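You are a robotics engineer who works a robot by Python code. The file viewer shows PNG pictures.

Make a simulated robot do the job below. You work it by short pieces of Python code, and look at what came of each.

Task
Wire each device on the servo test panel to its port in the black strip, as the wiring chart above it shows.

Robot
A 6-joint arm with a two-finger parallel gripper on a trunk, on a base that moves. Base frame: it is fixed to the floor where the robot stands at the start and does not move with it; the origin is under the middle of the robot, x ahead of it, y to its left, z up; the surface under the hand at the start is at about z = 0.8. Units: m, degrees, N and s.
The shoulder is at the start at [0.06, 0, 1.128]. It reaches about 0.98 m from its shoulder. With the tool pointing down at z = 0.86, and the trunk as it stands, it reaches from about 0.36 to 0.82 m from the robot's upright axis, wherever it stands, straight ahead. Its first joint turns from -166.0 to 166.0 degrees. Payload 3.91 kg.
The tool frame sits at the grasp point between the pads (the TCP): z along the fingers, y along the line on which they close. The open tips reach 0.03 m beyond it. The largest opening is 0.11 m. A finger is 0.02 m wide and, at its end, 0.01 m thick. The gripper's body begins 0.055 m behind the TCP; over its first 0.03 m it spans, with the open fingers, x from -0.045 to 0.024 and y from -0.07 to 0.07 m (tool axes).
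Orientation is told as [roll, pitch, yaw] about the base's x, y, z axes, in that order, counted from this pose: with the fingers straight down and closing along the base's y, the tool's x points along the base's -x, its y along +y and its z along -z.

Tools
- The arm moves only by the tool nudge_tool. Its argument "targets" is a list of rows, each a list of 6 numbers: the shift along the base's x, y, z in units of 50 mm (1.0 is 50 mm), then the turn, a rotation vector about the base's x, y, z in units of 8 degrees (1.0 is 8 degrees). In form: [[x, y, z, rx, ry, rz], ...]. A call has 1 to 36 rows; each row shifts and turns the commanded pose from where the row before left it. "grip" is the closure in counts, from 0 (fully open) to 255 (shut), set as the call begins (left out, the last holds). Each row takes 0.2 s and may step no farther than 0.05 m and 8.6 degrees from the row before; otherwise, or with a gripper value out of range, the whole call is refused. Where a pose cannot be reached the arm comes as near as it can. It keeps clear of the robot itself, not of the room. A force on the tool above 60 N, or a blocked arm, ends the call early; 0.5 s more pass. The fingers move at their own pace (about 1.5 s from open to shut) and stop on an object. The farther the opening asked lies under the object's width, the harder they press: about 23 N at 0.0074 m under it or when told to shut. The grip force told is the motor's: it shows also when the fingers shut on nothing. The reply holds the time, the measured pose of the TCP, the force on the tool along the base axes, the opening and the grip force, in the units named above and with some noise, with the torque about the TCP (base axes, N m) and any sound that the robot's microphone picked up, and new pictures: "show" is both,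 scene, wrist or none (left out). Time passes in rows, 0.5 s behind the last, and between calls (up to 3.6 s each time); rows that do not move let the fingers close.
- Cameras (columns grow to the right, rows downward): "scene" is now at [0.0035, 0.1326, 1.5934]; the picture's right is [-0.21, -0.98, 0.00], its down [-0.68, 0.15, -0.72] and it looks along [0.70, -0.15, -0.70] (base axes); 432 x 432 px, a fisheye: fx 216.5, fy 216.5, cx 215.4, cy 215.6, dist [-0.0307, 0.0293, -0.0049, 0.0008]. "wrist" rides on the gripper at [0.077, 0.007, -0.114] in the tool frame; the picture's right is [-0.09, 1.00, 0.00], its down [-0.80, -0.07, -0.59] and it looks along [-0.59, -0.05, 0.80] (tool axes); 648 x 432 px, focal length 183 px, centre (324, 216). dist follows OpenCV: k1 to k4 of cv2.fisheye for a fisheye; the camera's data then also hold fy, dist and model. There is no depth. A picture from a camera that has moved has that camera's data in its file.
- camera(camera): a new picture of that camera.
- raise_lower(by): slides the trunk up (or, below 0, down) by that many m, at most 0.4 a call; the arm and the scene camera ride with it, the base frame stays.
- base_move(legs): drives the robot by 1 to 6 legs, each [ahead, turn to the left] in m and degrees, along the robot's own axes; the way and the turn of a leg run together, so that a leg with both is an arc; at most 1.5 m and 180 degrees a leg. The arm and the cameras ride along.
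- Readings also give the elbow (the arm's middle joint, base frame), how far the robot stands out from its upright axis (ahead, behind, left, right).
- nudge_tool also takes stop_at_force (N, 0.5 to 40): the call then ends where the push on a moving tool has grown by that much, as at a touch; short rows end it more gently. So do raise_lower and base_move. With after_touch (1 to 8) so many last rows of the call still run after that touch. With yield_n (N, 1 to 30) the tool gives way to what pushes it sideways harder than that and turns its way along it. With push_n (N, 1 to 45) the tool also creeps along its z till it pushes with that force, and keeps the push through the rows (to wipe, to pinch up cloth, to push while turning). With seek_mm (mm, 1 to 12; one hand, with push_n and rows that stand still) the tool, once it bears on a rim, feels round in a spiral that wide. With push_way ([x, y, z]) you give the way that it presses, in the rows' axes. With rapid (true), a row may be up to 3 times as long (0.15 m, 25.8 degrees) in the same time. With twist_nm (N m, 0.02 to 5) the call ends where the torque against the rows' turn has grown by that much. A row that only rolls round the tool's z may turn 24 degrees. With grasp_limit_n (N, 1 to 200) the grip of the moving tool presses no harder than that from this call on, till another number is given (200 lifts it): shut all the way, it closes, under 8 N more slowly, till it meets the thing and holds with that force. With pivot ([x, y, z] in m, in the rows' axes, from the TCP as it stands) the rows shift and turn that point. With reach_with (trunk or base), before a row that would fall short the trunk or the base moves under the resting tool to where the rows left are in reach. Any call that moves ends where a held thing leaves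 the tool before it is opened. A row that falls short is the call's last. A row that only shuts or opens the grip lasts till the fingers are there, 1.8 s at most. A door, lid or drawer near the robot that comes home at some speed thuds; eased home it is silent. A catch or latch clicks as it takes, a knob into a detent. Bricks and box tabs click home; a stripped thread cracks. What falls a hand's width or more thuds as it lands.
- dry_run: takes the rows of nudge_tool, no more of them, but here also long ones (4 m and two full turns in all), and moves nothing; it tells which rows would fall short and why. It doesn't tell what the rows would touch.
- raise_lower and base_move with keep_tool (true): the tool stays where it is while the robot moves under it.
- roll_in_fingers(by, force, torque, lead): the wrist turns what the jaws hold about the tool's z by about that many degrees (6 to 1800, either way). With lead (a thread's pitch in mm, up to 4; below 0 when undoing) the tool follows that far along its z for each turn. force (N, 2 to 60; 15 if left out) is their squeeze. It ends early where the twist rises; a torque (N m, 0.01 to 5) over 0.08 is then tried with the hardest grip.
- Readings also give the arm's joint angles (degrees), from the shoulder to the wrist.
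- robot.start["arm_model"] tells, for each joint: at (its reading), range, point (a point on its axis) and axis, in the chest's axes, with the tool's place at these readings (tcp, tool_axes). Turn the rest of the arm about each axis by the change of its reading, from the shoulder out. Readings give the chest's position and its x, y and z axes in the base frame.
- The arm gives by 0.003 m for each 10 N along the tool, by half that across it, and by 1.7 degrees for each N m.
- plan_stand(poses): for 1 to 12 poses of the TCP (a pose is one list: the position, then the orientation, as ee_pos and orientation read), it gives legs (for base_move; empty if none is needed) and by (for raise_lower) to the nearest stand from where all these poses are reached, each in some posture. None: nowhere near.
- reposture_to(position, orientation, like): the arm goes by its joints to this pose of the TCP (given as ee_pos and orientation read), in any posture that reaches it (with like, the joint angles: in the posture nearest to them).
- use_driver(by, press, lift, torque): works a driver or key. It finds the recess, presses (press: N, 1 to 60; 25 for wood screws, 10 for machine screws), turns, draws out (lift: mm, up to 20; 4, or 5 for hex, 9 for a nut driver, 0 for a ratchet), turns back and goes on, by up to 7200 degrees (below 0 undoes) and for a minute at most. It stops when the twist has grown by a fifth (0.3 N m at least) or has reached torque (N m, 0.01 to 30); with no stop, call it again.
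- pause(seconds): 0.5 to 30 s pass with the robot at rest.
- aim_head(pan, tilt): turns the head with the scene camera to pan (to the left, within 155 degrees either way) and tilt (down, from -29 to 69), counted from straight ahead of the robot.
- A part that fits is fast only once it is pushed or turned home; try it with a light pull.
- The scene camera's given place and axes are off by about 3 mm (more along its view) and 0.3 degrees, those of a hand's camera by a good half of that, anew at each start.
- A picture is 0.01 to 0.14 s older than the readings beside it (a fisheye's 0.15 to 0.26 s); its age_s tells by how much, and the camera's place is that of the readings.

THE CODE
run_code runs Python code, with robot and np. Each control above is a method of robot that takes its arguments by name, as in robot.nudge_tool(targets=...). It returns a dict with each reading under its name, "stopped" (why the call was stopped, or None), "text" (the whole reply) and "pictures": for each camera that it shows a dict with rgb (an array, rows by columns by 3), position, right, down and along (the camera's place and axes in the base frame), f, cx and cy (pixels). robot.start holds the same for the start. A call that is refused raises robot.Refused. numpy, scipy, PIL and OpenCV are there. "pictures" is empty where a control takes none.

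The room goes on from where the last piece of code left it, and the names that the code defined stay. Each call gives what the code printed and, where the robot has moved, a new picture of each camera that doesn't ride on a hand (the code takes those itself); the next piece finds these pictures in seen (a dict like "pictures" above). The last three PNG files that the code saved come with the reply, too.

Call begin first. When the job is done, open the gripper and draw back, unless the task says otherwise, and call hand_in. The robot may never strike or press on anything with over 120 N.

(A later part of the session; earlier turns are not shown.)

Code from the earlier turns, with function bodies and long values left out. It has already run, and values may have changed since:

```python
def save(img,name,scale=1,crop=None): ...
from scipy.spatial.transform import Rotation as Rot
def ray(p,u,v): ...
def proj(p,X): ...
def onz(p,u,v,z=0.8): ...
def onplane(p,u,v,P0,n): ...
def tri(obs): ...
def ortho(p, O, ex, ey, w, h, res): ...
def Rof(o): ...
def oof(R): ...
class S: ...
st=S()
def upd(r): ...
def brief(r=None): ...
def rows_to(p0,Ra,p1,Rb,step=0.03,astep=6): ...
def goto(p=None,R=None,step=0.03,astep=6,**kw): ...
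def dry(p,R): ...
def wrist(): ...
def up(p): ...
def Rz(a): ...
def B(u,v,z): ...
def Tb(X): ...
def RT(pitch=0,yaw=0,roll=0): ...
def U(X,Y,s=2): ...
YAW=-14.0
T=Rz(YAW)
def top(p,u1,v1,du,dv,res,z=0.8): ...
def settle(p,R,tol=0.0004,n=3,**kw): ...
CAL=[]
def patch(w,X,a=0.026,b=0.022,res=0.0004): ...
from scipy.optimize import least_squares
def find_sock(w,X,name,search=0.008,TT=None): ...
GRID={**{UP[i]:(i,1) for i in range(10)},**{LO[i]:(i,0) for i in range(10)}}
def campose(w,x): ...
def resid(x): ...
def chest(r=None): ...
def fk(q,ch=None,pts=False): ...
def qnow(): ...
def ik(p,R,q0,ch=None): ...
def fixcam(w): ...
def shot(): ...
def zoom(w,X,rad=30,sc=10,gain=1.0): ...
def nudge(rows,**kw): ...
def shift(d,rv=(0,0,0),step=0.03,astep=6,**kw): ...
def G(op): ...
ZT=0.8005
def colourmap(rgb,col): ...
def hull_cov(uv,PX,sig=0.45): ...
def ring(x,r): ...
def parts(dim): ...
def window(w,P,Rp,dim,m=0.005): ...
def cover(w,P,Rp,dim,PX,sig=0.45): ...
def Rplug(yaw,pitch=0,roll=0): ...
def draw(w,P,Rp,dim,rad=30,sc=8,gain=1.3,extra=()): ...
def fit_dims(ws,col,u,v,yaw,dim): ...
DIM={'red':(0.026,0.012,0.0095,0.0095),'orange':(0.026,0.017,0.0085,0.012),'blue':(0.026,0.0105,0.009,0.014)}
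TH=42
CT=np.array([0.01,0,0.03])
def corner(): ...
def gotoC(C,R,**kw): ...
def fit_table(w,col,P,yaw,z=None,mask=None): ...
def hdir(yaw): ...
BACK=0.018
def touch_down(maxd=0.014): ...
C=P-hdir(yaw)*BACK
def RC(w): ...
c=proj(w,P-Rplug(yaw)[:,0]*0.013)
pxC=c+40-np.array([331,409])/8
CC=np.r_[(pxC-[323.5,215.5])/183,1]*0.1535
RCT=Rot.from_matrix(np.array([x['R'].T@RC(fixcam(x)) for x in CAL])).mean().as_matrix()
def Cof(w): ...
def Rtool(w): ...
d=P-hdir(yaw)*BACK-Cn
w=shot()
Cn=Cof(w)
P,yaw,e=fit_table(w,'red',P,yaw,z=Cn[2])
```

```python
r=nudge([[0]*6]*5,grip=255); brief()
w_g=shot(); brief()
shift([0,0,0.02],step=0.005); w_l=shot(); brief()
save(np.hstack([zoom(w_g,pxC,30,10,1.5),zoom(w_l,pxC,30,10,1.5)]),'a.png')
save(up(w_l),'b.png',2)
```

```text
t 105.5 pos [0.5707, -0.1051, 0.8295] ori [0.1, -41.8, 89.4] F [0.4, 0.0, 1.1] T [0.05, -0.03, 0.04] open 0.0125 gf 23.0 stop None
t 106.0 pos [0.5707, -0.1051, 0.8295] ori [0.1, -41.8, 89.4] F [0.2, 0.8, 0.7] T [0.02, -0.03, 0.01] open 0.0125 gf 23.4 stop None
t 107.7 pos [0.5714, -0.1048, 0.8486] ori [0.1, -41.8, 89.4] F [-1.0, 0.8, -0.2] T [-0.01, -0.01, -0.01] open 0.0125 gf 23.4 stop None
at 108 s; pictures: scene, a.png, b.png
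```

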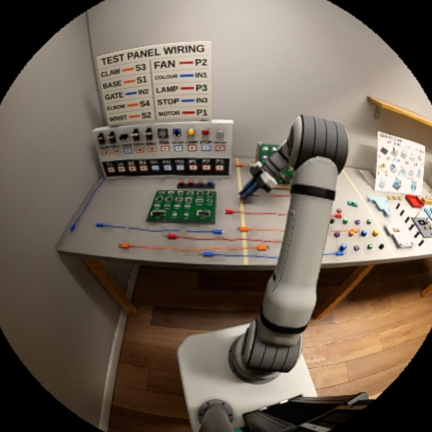

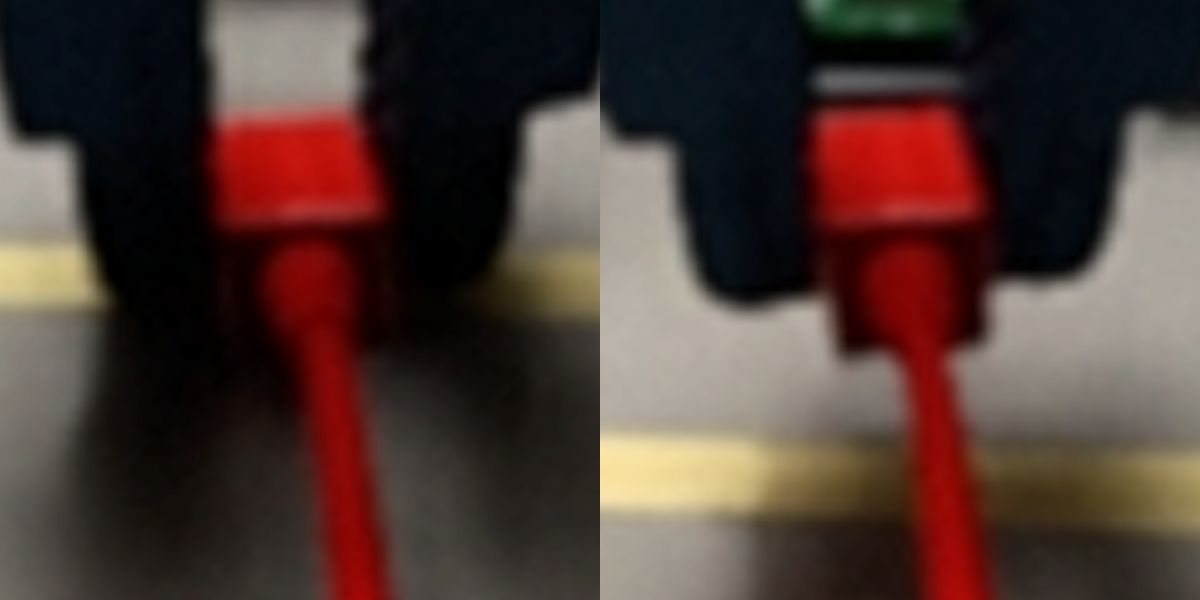

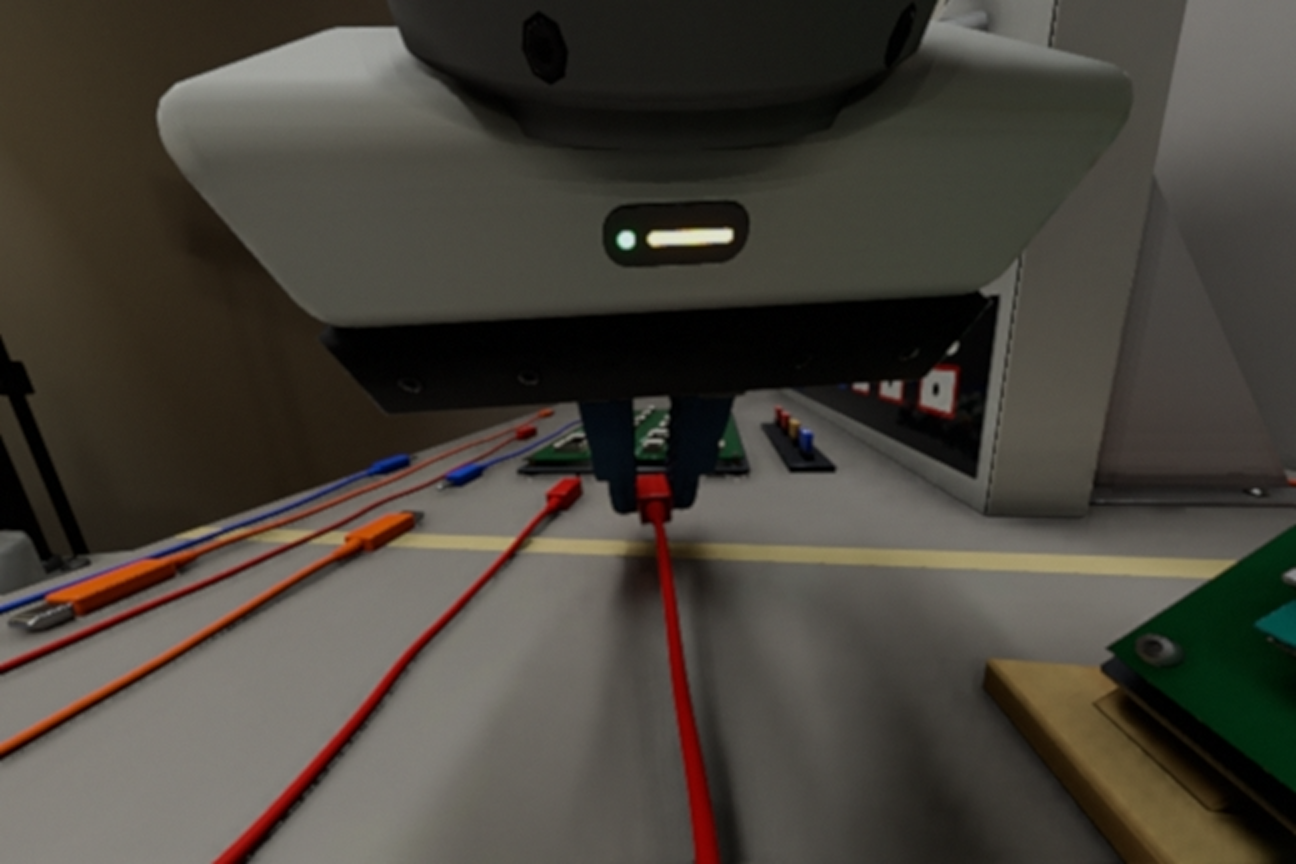

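```python
def path(pts,step=0.02,astep=5,**kw):
    # pts: list of (C position in table frame, pitch, yaw)
    p,R=st.p,st.R; rows=[]
    for (c,th,ya) in pts:
        Rn=RT(th,ya); pn=B(*c)-Rn@CT; rows+=rows_to(p,R,pn,Rn,step,astep); p,R=pn,Rn
    while rows:
        r=nudge(rows[:36],**kw); rows=rows[36:]
        if r['stopped']: print('STOPPED',r['stopped']); break
        if 'out of reach' in r['text']: print([l for l in r['text'].split('\n') if 'out of reach' in l]); break
    return r
def scene(crop=(40,110,400,290),sc=3.5,name='s.png'):
    s=robot.camera(camera='scene')['pictures']['scene']; save(s['rgb'],name,sc,crop); return s
path([((0.55,0.08,0.88),42,103),((0.47,0.21,0.92),42,105)])
w=shot(); brief(); save(up(w),'a.png',2); s=scene()
```

```text
t 111.1 pos [0.5073, 0.0778, 0.9492] ori [-0.5, -42.5, 91.1] F [1.2, 0.3, 0.1] T [-0.03, 0.0, -0.04] open 0.0125 gf 22.9 stop None
at 111 s; pictures: scene, a.png, s.png
```

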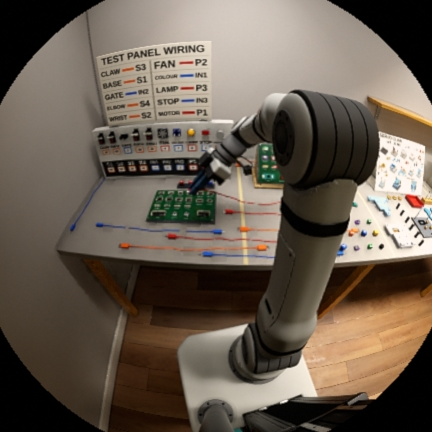

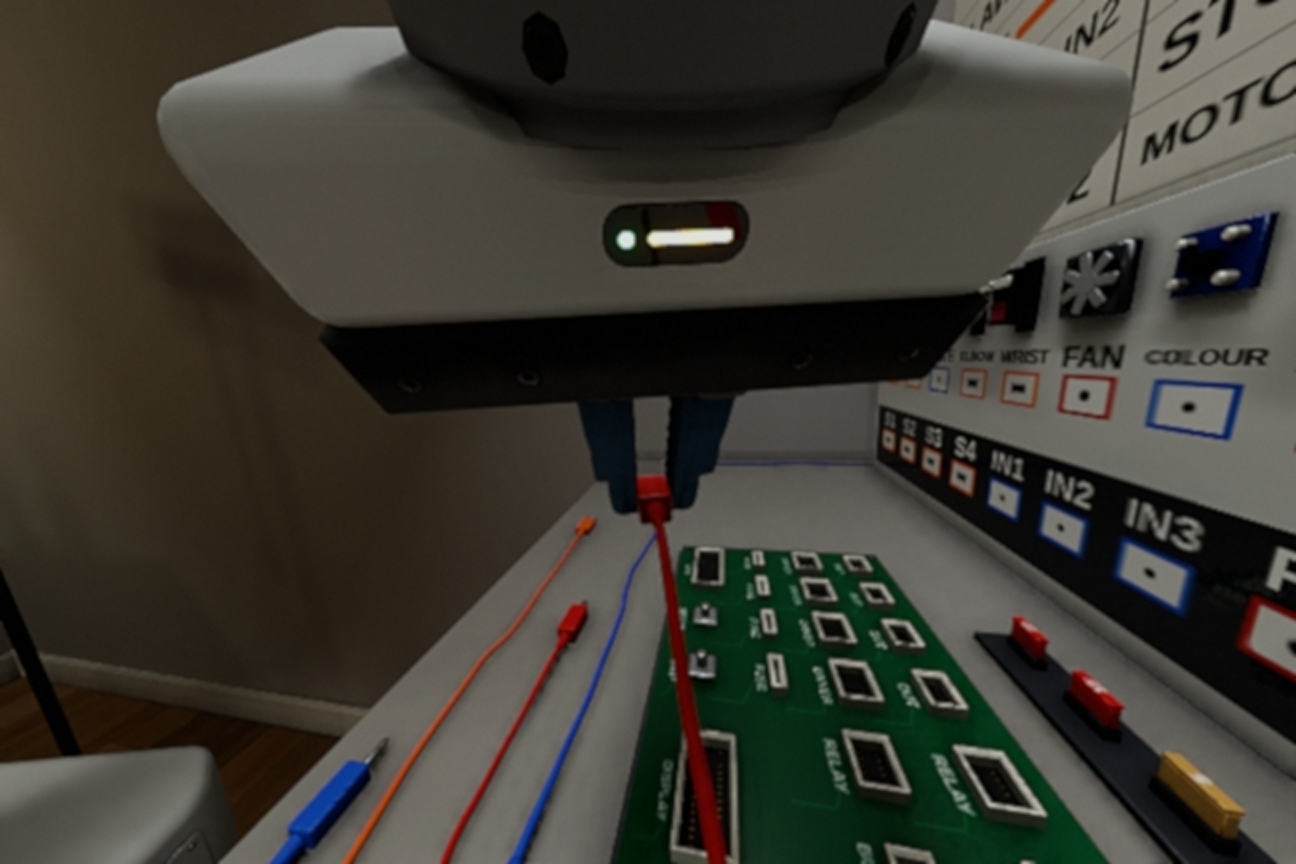

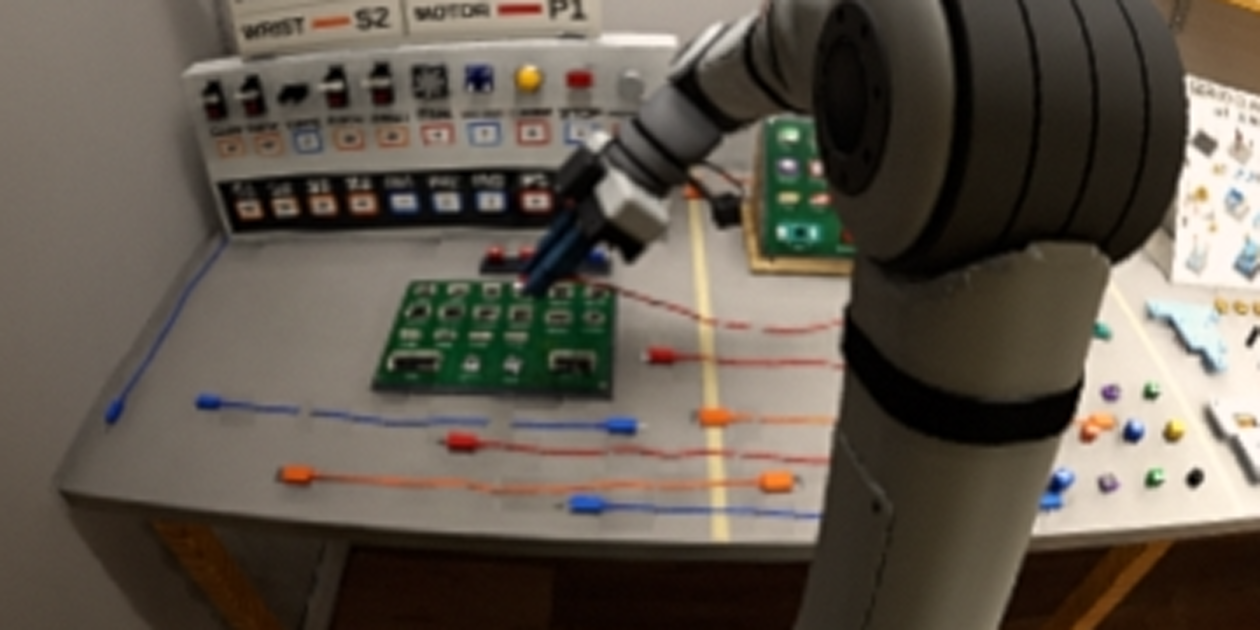

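```python
PITCH=0.054; DZ=0.09
PAN=dict(O=B(0.7168,0.3775,0.9005),A=T.copy())   # panel frame in the base frame: x into the panel, y left, z up
def sockP(k): i,r_=GRID[k]; return np.array([0,-PITCH*(i-4.5),DZ*(r_-.5)])
def sockB(k): return PAN['O']+PAN['A']@sockP(k)
def locate(w,skip=(),verbose=True):
    # returns the picture with its pose corrected into the frame in which the panel is at PAN
    d=w
    for it in range(2):
        obs={k:o for k in GRID if k not in skip and (o:=find_sock(d,sockB(k),k,search=0.009 if it==0 else 0.002)) is not None}
        if len(obs)<2: print('too few sockets',list(obs)); return None
        ks=list(obs); X=np.array([sockB(k) for k in ks]); O=np.array([obs[k] for k in ks])
        def f(x): return np.r_[((proj(campose(w,x),X)-O)/0.1).ravel(),x[:3]/0.004,x[3:]/np.radians(0.12)]
        s=least_squares(f,np.zeros(6),loss='soft_l1',x_scale=1e-3); d=campose(w,s.x)
    e=np.linalg.norm(proj(d,X)-O,axis=1)
    if verbose: print('locate n',len(ks),'err',np.round(np.median(e),2),np.round(e.max(),2),'shift mm',np.round(Tb(d['position']-w['position'])*1000,1),'rot',np.round(np.degrees(s.x[3:]),2))
    d['obs']=obs
    return d
USED=[]
path([((0.52,0.17,0.91),42,50),((0.58,0.135,0.89),42,0),((0.64,0.135,0.852),42,0)])
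w=shot(); brief(); print(st.r['joint angles']); d=locate(w)
print('C rel socket',(Cof(d)-sockB('P3'))@PAN['A'],oof(Rtool(d)))
save(up(w),'a.png',2); s=scene()
```

```text
t 117.0 pos [0.6385, -0.0215, 0.8815] ori [0.3, -41.9, -14.1] F [-0.4, -0.6, 0.2] T [0.01, 0.0, 0.04] open 0.0125 gf 23.2 stop None
[-1.4, 13.4, 0.0, 114.4, -42.0, 15.0, 52.6]
locate n 9 err 0.03 0.1 shift mm [-1.5 -2.1  1.9] rot [-0.01  0.08 -0.02]
C rel socket [-0.0833 -0.0031 -0.0029] [  0.3838 -41.9745 -14.0335]
at 117 s; pictures: scene, a.png, s.png
```

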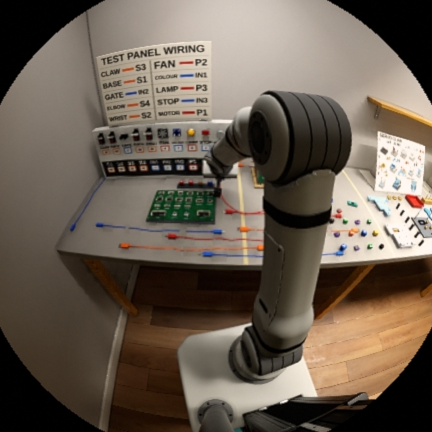

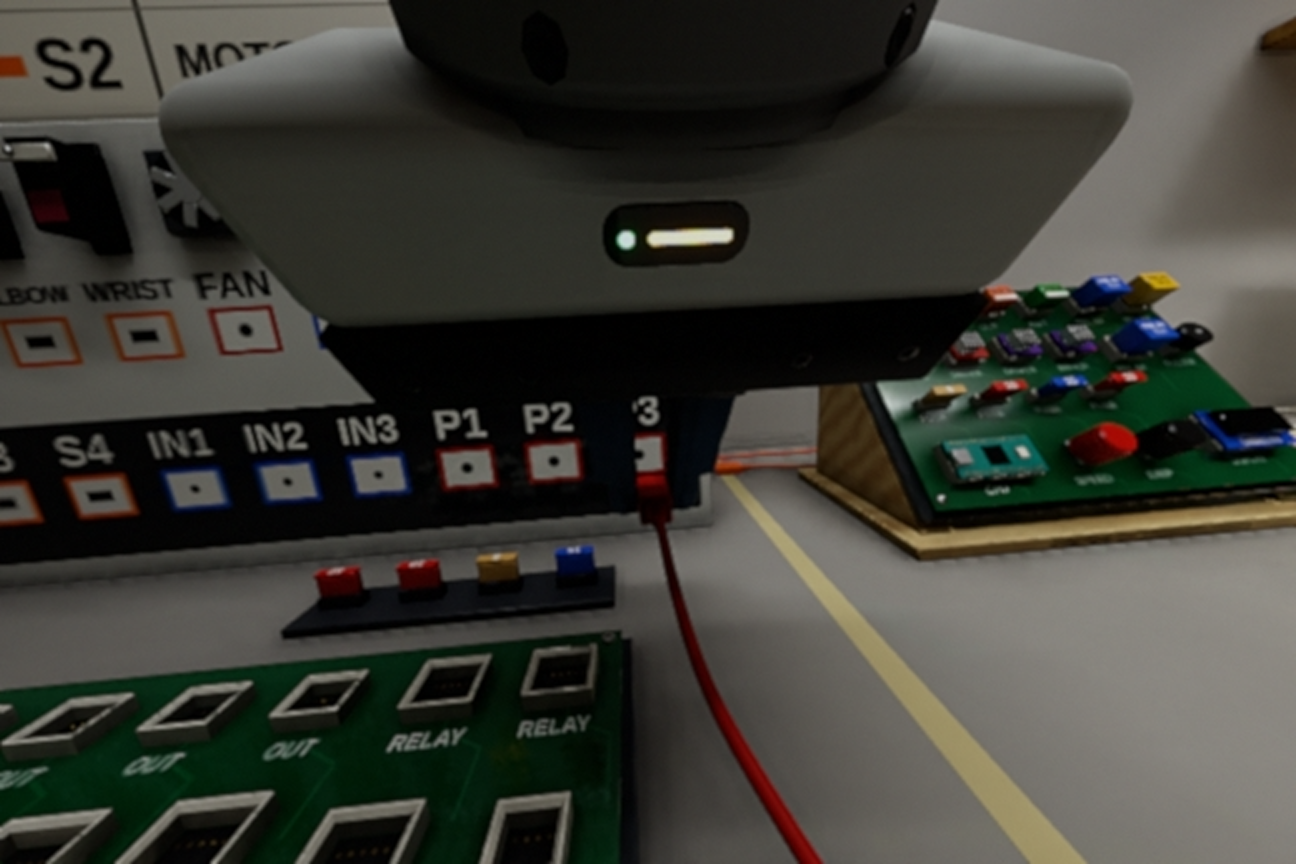

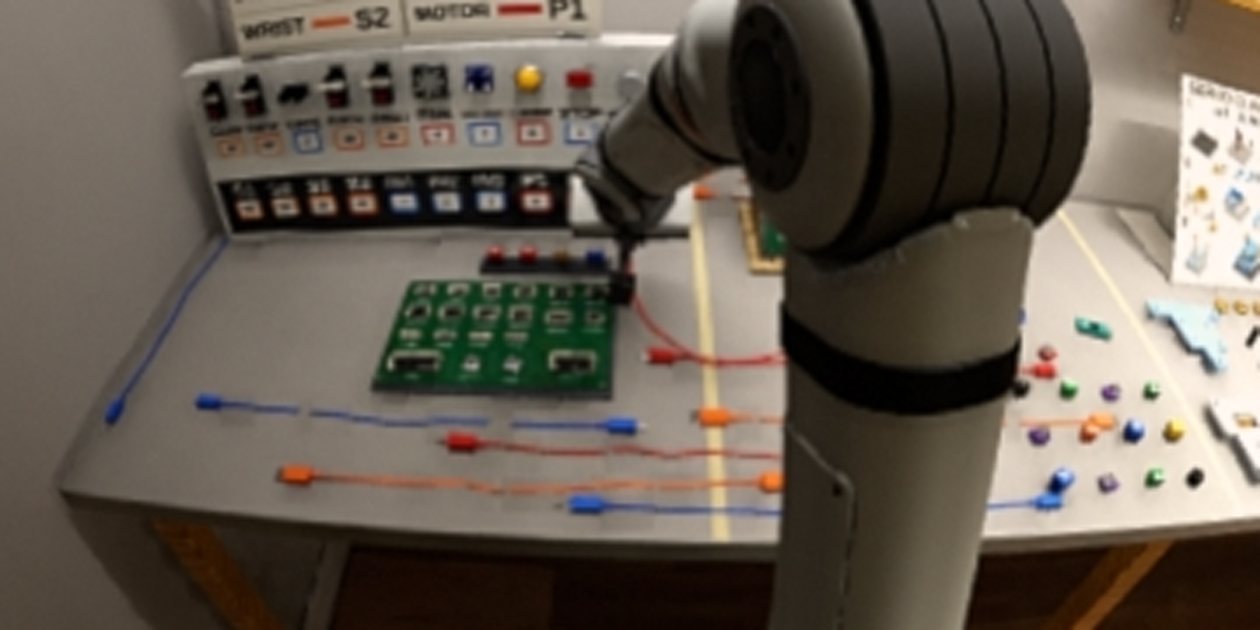

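```python
def hold_model(wg,ahead,col):
    # plug pose in the camera frame, from the picture at the grasp (plug flat on the table)
    Rt=Rtool(wg); y=Rt[:,1].copy(); y[2]=0; y/=np.linalg.norm(y); x=np.cross(y,[0,0,1.])
    y=Rt[:,1]; x=x-y*(x@y); x/=np.linalg.norm(x); z=np.cross(x,y)
    Pw=Cof(wg)+x*ahead+z*HAX[col]
    return dict(P=RC(wg).T@(Pw-wg['position']),R=RC(wg).T@np.stack([x,y,z],1),col=col)
HAX={'red':0.005,'orange':0.004,'blue':0.0045}
HOLD=hold_model(w_g,0.0178,'red')
def plug_rel(d,k):
    Pw=d['position']+RC(d)@HOLD['P']; Rw=RC(d)@HOLD['R']; tip=Pw+Rw[:,0]*DIM[HOLD['col']][3]
    return (tip-sockB(k))@PAN['A'],Rot.from_matrix(PAN['A'].T@Rw).as_rotvec(degrees=True),tip
def align(k,gap,off=(0,0),tol=0.00025,n=5):
    for i in range(n):
        w=shot(); d=locate(w,skip=USED+[k],verbose=(i==0))
        t,a,tip=plug_rel(d,k); e=np.array([-gap,off[0],off[1]])-t
        print(' tip',np.round(t*1000,2),'ang',np.round(a,2))
        if np.abs(e[1:]).max()<tol and abs(e[0])<0.001 and np.abs(a).max()<0.7: break
        if i==n-1: break
        rv=-PAN['A']@a if np.abs(a).max()>0.5 else np.zeros(3)
        arm=tip-(Cof(d)-Rtool(d)@CT)
        shift(PAN['A']@e-(Rot.from_rotvec(rv,degrees=True).apply(arm)-arm),rv,step=0.008)
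    return d
align('P3',0.02,n=2); d=align('P3',0.003)
save(zoom(d,pxC,45,10,1.8),'a.png')
```

```text
locate n 9 err 0.03 0.09 shift mm [-1.4 -2.2  1.9] rot [-0.02  0.08 -0.02]
 tip [-56.07  -2.97   2.19] ang [ 0.28 -0.1   0.23]
 tip [-18.05   1.89   1.05] ang [ 0.28 -0.08  0.22]
locate n 7 err 0.01 0.05 shift mm [-0.9 -1.2  0.3] rot [-0.02  0.06 -0.02]
 tip [-18.08   1.87   1.1 ] ang [ 0.28 -0.09  0.22]
 tip [-4.08 -0.53 -0.33] ang [ 0.28 -0.07  0.2 ]
 tip [-2.38 -0.35 -0.55] ang [ 0.28 -0.07  0.21]
 tip [-2.43 -0.34  0.2 ] ang [ 0.26 -0.06  0.18]
 tip [-3.24  0.73 -0.13] ang [ 0.28 -0.08  0.19]
at 124 s; pictures: scene, a.png
```

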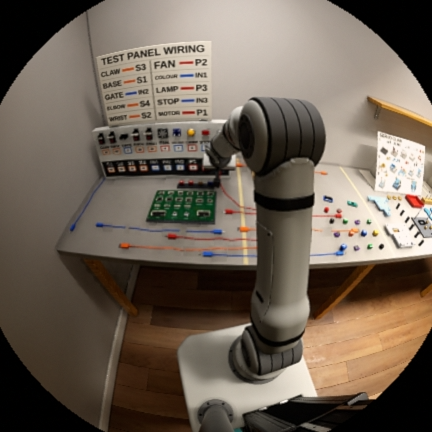

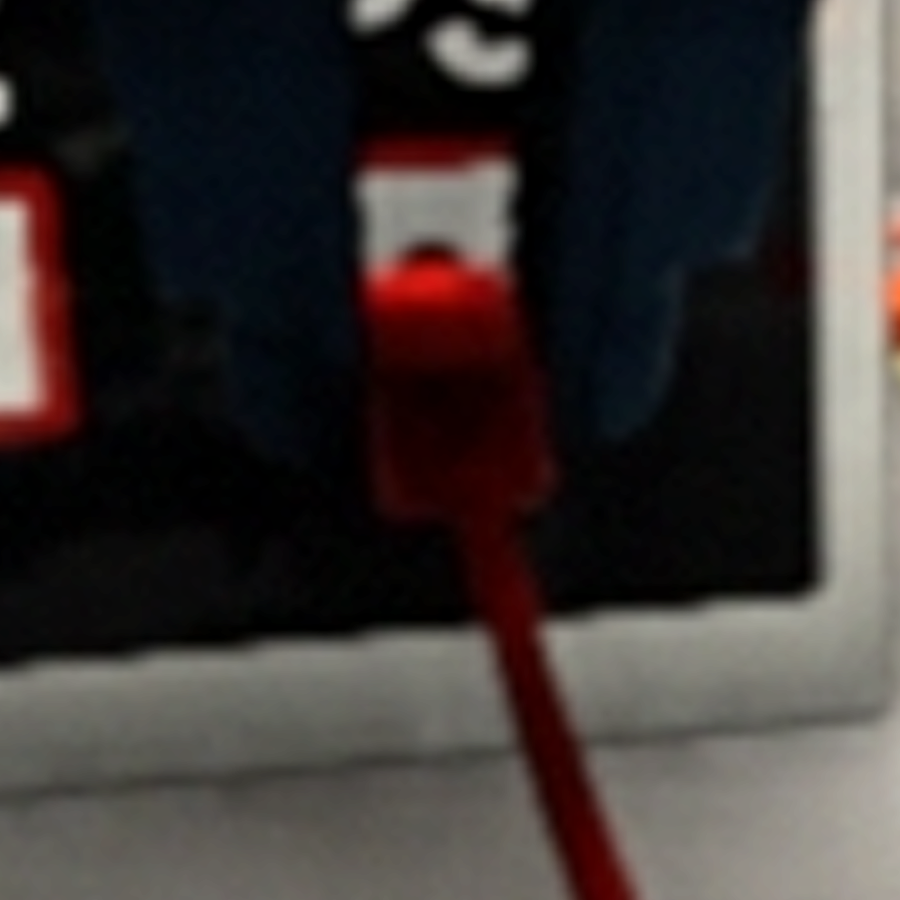

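```python
def report(k):
    w=shot(); d=locate(w,skip=USED+[k],verbose=False); t,a,tip=plug_rel(d,k)
    print(' tip',np.round(t*1000,2),'ang',np.round(a,2),'F',np.round(np.array(st.r.get('mean force',st.r['contact_force']))@PAN['A'],1),'open',st.r['opening']); return d,t
def notes(r):
    keys=('clock','ee_pos','orientation','contact_force','wrist_torque','opening','finger_force','joint','elbow','trunk','robot x','stands','chest','head','mean force')
    print([l for l in r['text'].split('\n') if not l.startswith(keys)],'F',np.round(np.array(r['contact_force'])@PAN['A'],1))
Ux=PAN['A'][:,0]
r=shift(Ux*0.014,step=0.0007,stop_at_force=6); notes(r)
d,t=report('P3'); save(zoom(d,pxC,45,10,1.8),'a.png')
```

```text
[] F [-4.1 -0.1 -2. ]
 tip [ 9.42 -0.05 -1.39] ang [0.24 0.2  0.12] F [-4.  -0.5 -1.7] open 0.0125
at 129 s; pictures: scene, a.png
```

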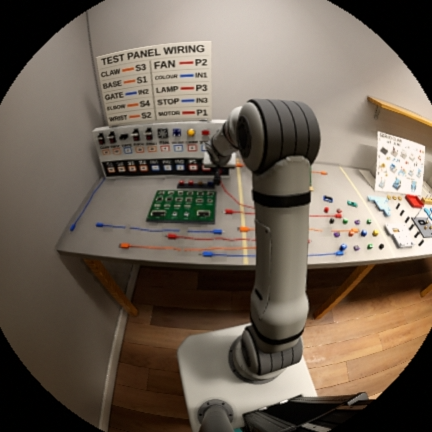

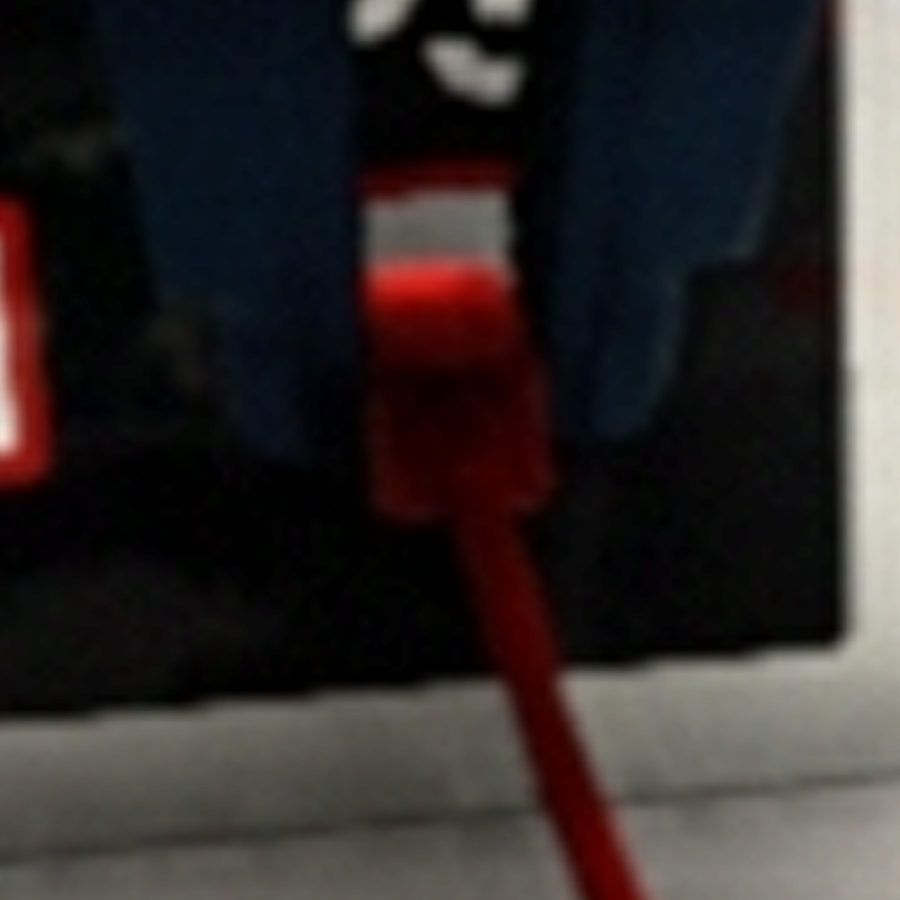

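```python
for i in range(3):
    r=shift(Ux*0.0012+np.array([0,0,-0.0003 if i==0 else 0]),step=0.0006); notes(r)
    d,t=report('P3')
save(zoom(d,pxC,45,10,1.8),'a.png')
```

```text
[] F [-7.  -0.5  0.5]
 tip [10.6   0.01 -1.44] ang [0.25 0.18 0.13] F [-7.4 -0.6  0. ] open 0.0125
[] F [-7.4 -1.3  0.5]
 tip [10.69  0.   -1.45] ang [0.25 0.19 0.12] F [-7.8 -0.3  0.2] open 0.0125
[] F [-8.8  1.5  0. ]
 tip [11.09 -0.06 -1.38] ang [0.28 0.27 0.25] F [-9.   0.9  0.4] open 0.0125
at 132 s; pictures: scene, a.png
```

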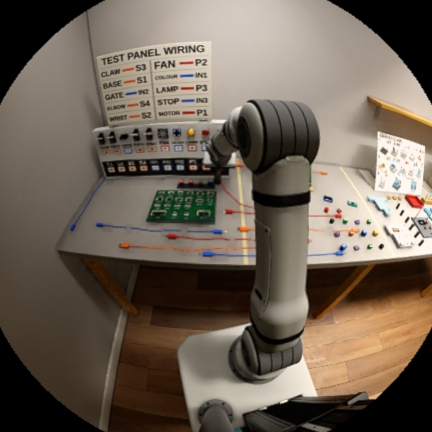

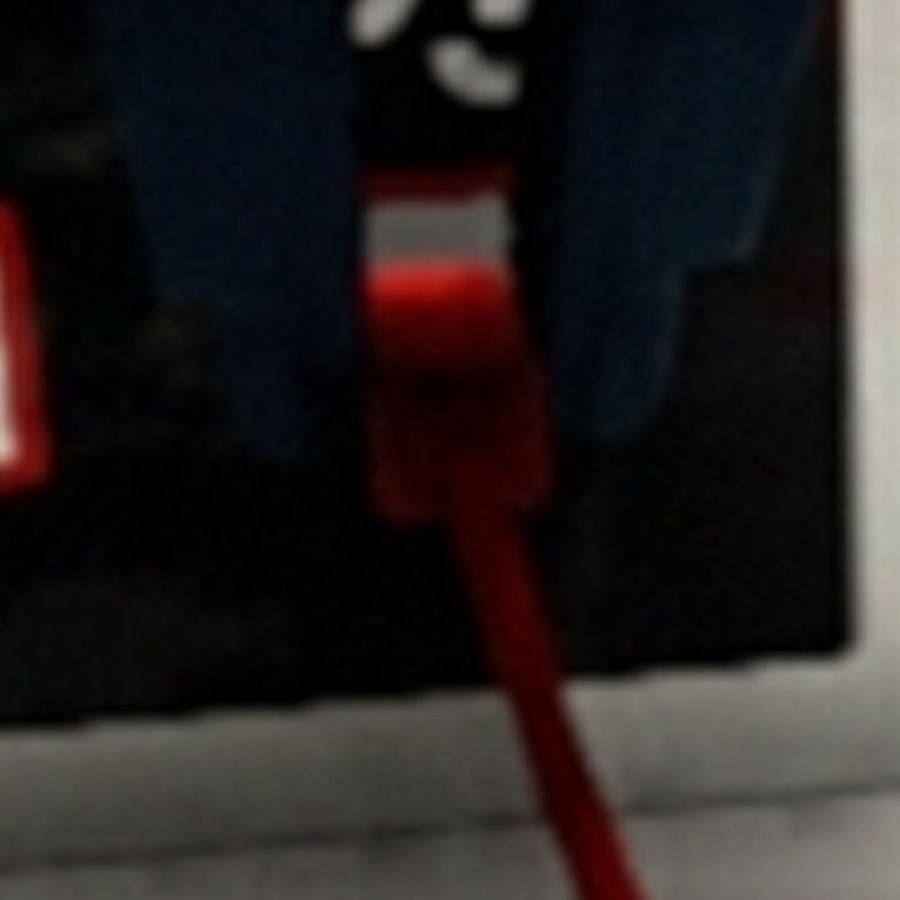

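```python
r=nudge([[0]*6]*8,push_n=15,push_way=[float(x) for x in Ux]); notes(r)
d,t=report('P3')
save(zoom(d,pxC,45,10,1.8),'a.png')
```

```text
['heard: snap'] F [-13.3   0.9   0.2]
 tip [14.76 -0.01 -1.53] ang [0.3  0.41 0.11] F [-13.4   1.6  -0.6] open 0.0125
at 135 s; pictures: scene, a.png
```

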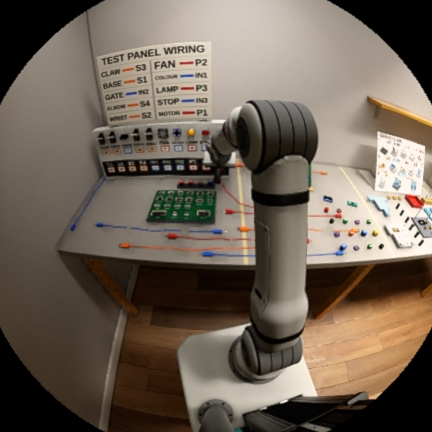

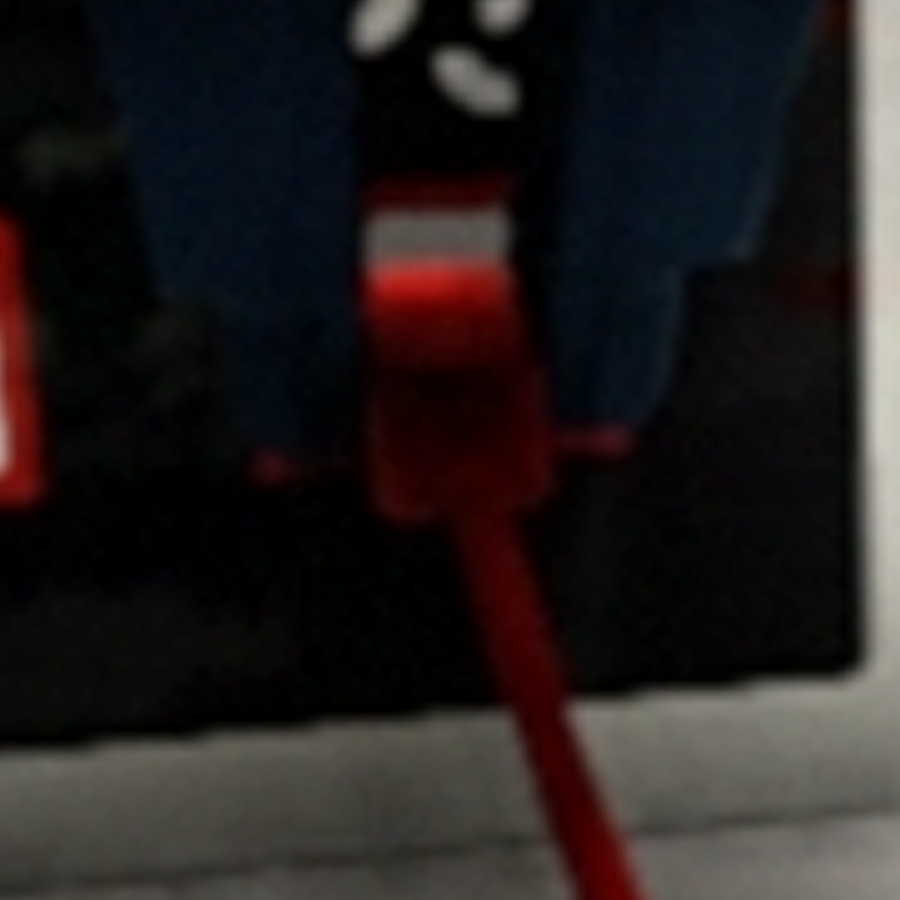

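```python
r=nudge([[0]*6]*6,push_n=18,push_way=[float(x) for x in Ux]); notes(r)
d,t=report('P3')
r=shift(-Ux*0.003,step=0.001); notes(r); d,t=report('P3')
r=shift(-Ux*0.0015,step=0.001); notes(r); d,t=report('P3')
```

```text
[] F [-18.9   1.4  -1. ]
 tip [14.71 -0.04 -1.53] ang [0.3  0.58 0.06] F [-19.1   1.2  -1.1] open 0.0125
[] F [-10.5  -0.6  -2.2]
 tip [14.73 -0.04 -1.56] ang [ 0.3   0.62 -0.03] F [-10.8  -0.7  -2.4] open 0.0125
[] F [-8.   1.3 -2.2]
 tip [14.71 -0.04 -1.52] ang [0.32 0.55 0.04] F [-8.5  2.1 -1.8] open 0.0125
at 139 s; pictures: scene
```

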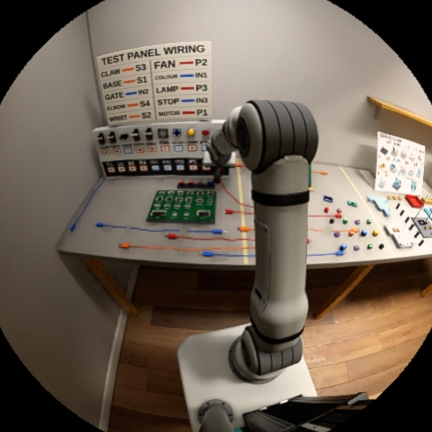

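```python
def meanF(n=4):
    r=nudge([[0]*6]*n); return np.array(r['mean force'])@PAN['A']
def relax(target=1.5):
    for i in range(5):
        F=meanF(); e=np.array([-(target-F[0])/2.6,F[1]/6,F[2]/4])/1000
        if abs(target-F[0])<1.0 and np.abs(F[1:]).max()<1.8: break
        shift(PAN['A']@np.clip(e,-0.006,0.006),step=0.001)
    return F
print(relax(2.0)); d,t=report('P3')
r=nudge([[0]*6]*3,grip=G(0.026)); notes(r)
shift(B(-0.012,0,0.025),step=0.006)
w=shot(); z1=zoom(w,sockB('P3'),45,8,1.8)
USED.append('P3')
path([((0.62,0.10,0.93),35,10),((0.66,0.04,0.90),25,55)])
w=shot(); save(up(w),'b.png',2); save(np.hstack([z1,zoom(w,sockB('P3'),45,8,1.8)]),'a.png')
```

```text
[2.5369 0.0348 1.21  ]
 tip [14.71 -0.01 -1.43] ang [ 0.33 -0.08  0.08] F [ 2.4 -0.   0.9] open 0.0125
[] F [-0.7  0.1  0.4]
at 152 s; pictures: scene, b.png, a.png
```

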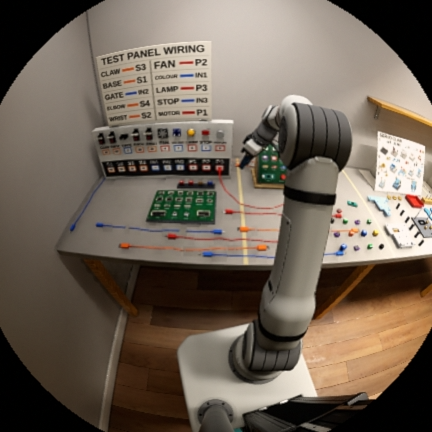

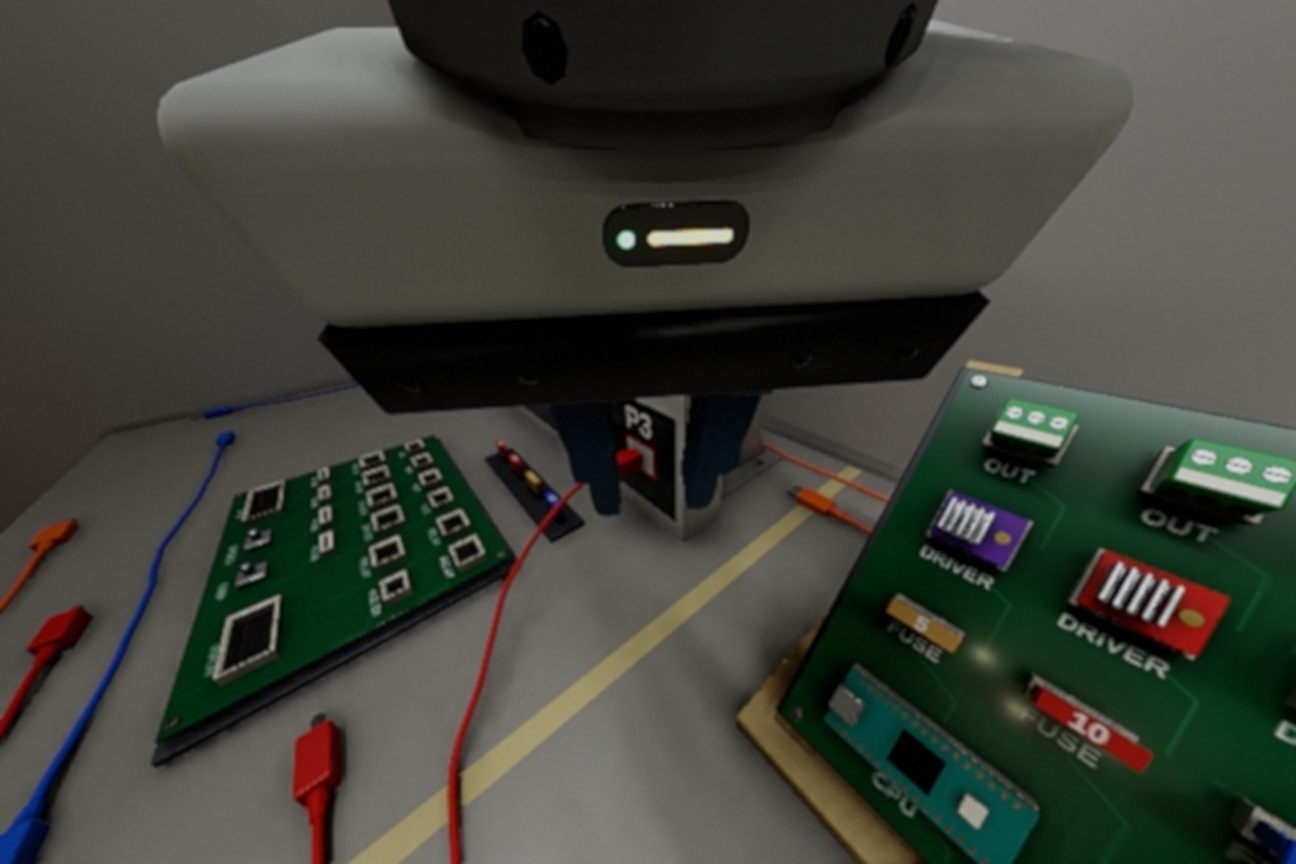

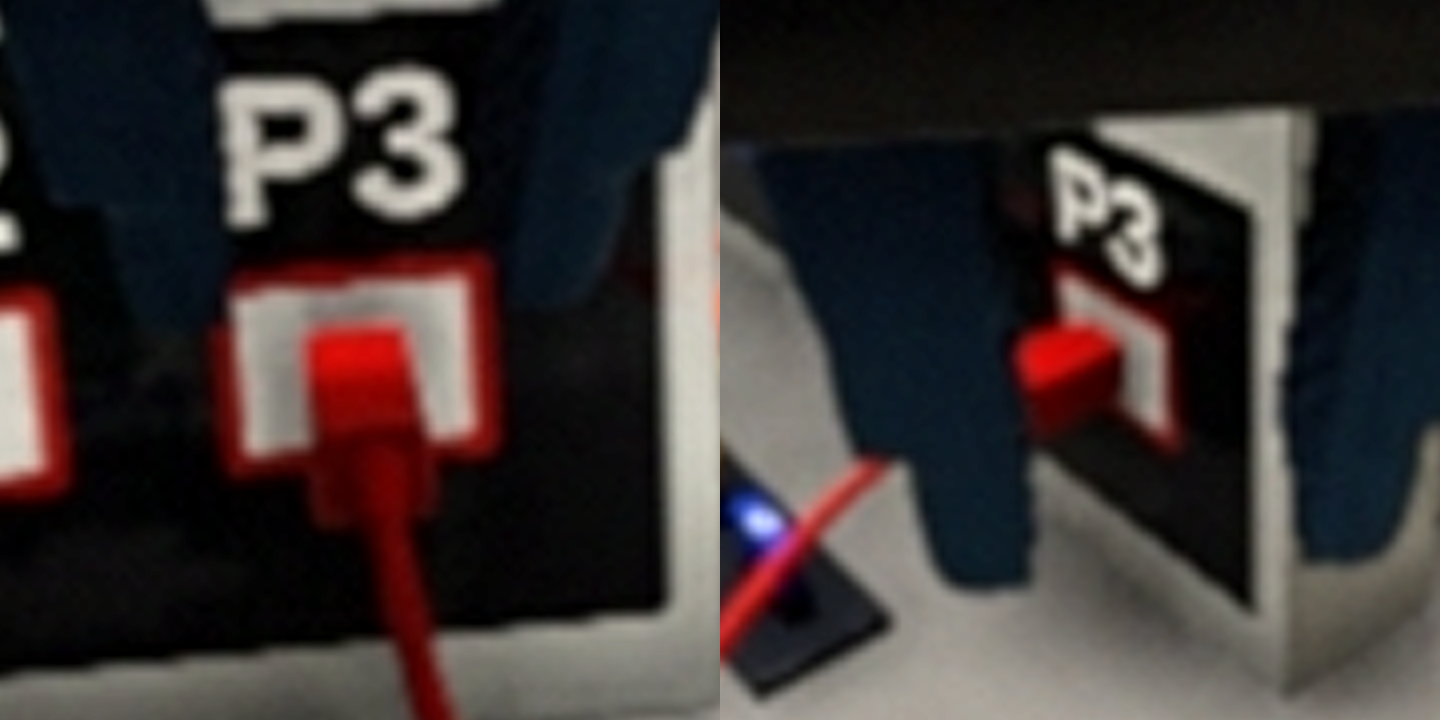

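```python
path([((0.64,0.07,0.95),25,45)],grip=G(0.09))
w=shot(); d=locate(w,skip=USED)
Ps=sockB('P3')
save(np.hstack([draw(d,Ps,PAN['A'],(0.026,0.0125,0.0095),rad=25,sc=14,gain=1.8),zoom(d,Ps-Ux*0.013,25,14,1.8)]),'a.png'); save(up(w),'b.png',2)
```

```text
locate n 3 err 0.01 0.02 shift mm [-2.9  1.3  0.1] rot [-0.    0.02  0.02]
at 154 s; pictures: scene, a.png, b.png
```

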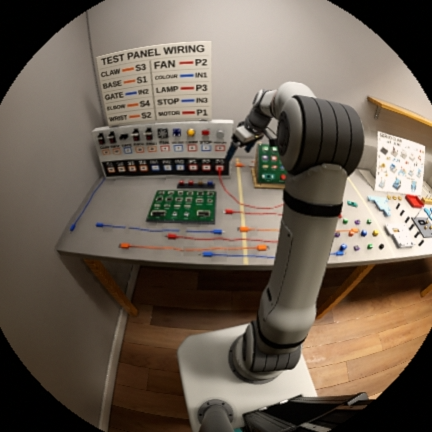

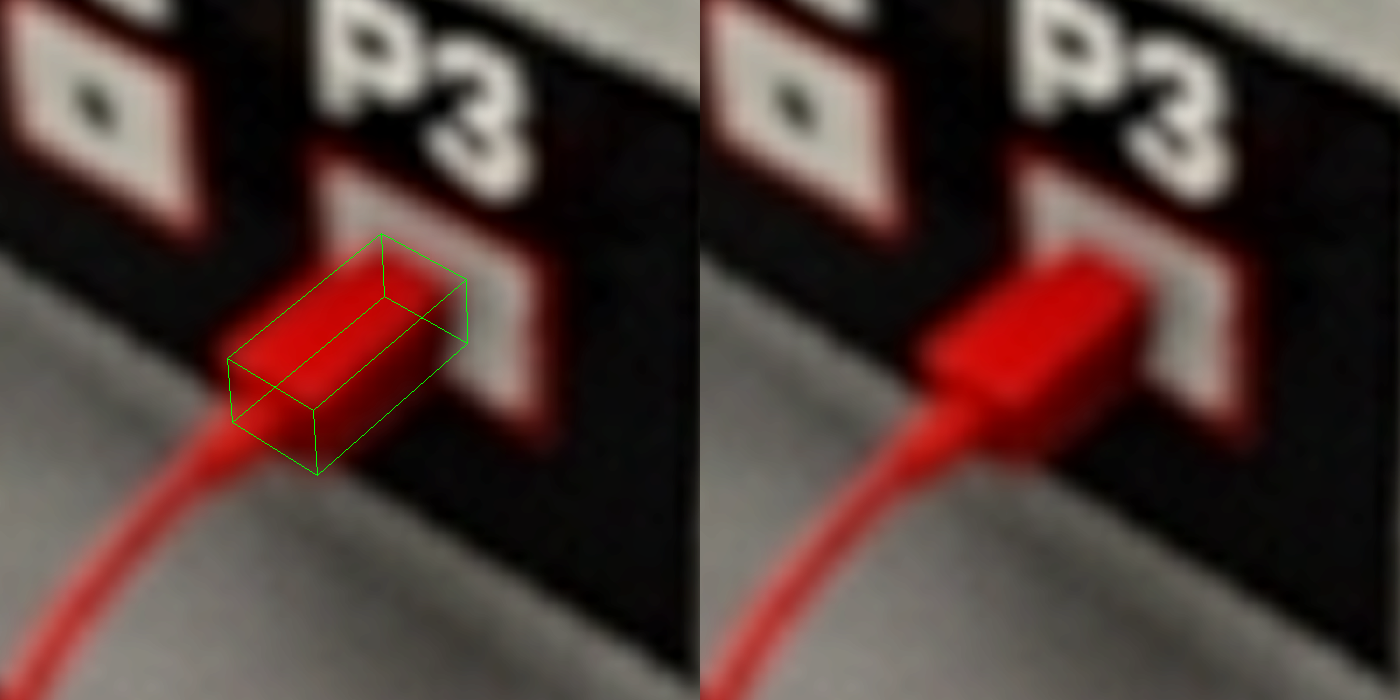

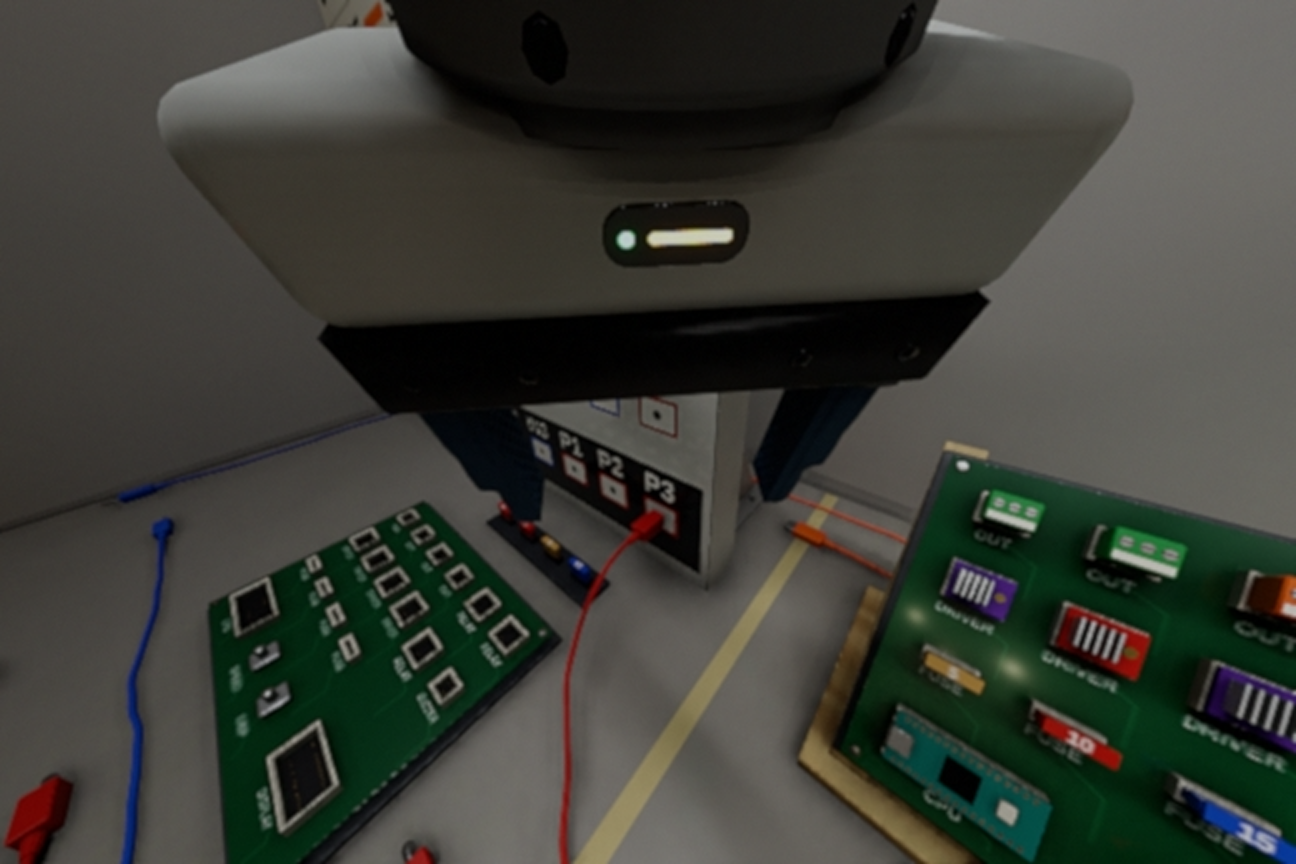

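```python
CC=CC*0.963; HAX['red']=0.0042; DIM['red']=(0.0255,0.0122,0.0092,0.0095)
camT=np.mean([x['R'].T@(x['position']-x['tcp']) for x in CAL],0)
DEL=RCT.T@(CT-RCT@CC-camT); print('mount offset',DEL*1000)
E=[];Rs=[]
for x in CAL:
    f_=fixcam(x); d=locate(f_,verbose=False); E.append(d['position']-f_['position']); Rs.append(RC(f_))
E=np.array(E);Rs=np.array(Rs)
A_=np.concatenate([np.hstack([R_,-np.eye(3)]) for R_ in Rs]); sol=np.linalg.lstsq(A_,E.ravel(),rcond=None)[0]; print('free fit',sol*1000,np.std(A_@sol-E.ravel())*1000)
off=Rs@DEL-E; print('with DEL',off.mean(0)*1000,off.std(0)*1000,'without',E.std(0)*1000)
PAN['O']=PAN['O']+off.mean(0); print(Tb(PAN['O']))
def fixcam(w):
    if w.get('fixed'): return w
    d=campose(w,np.r_[DEL,np.radians([0.11,0.135,-0.07])]); d['cx']=323.5;d['cy']=215.5; d['fixed']=True; return d
path([((0.56,0.05,0.98),15,20),((0.50,-0.03,1.0),0,0)])
w=shot(); save(top(w,0.72,0.3,0.45,0.75,0.0006),'a.png'); print(Tb(Cof(w)),Tb(corner()))
```

```text
mount offset [1.3428 0.0664 7.9741]
free fit [ 0.3137  2.3221  5.2474  7.5753 -0.8227  0.2279] 0.6363606861221872
with DEL [ 9.2912 -0.1837 -2.7985] [1.101  0.6128 0.8349] without [0.7524 1.1048 1.6032]
[0.7259 0.3796 0.8977]
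[ 0.4993 -0.0271  0.9964] [ 0.5008 -0.0266  0.9974]
at 157 s; pictures: scene, a.png
```

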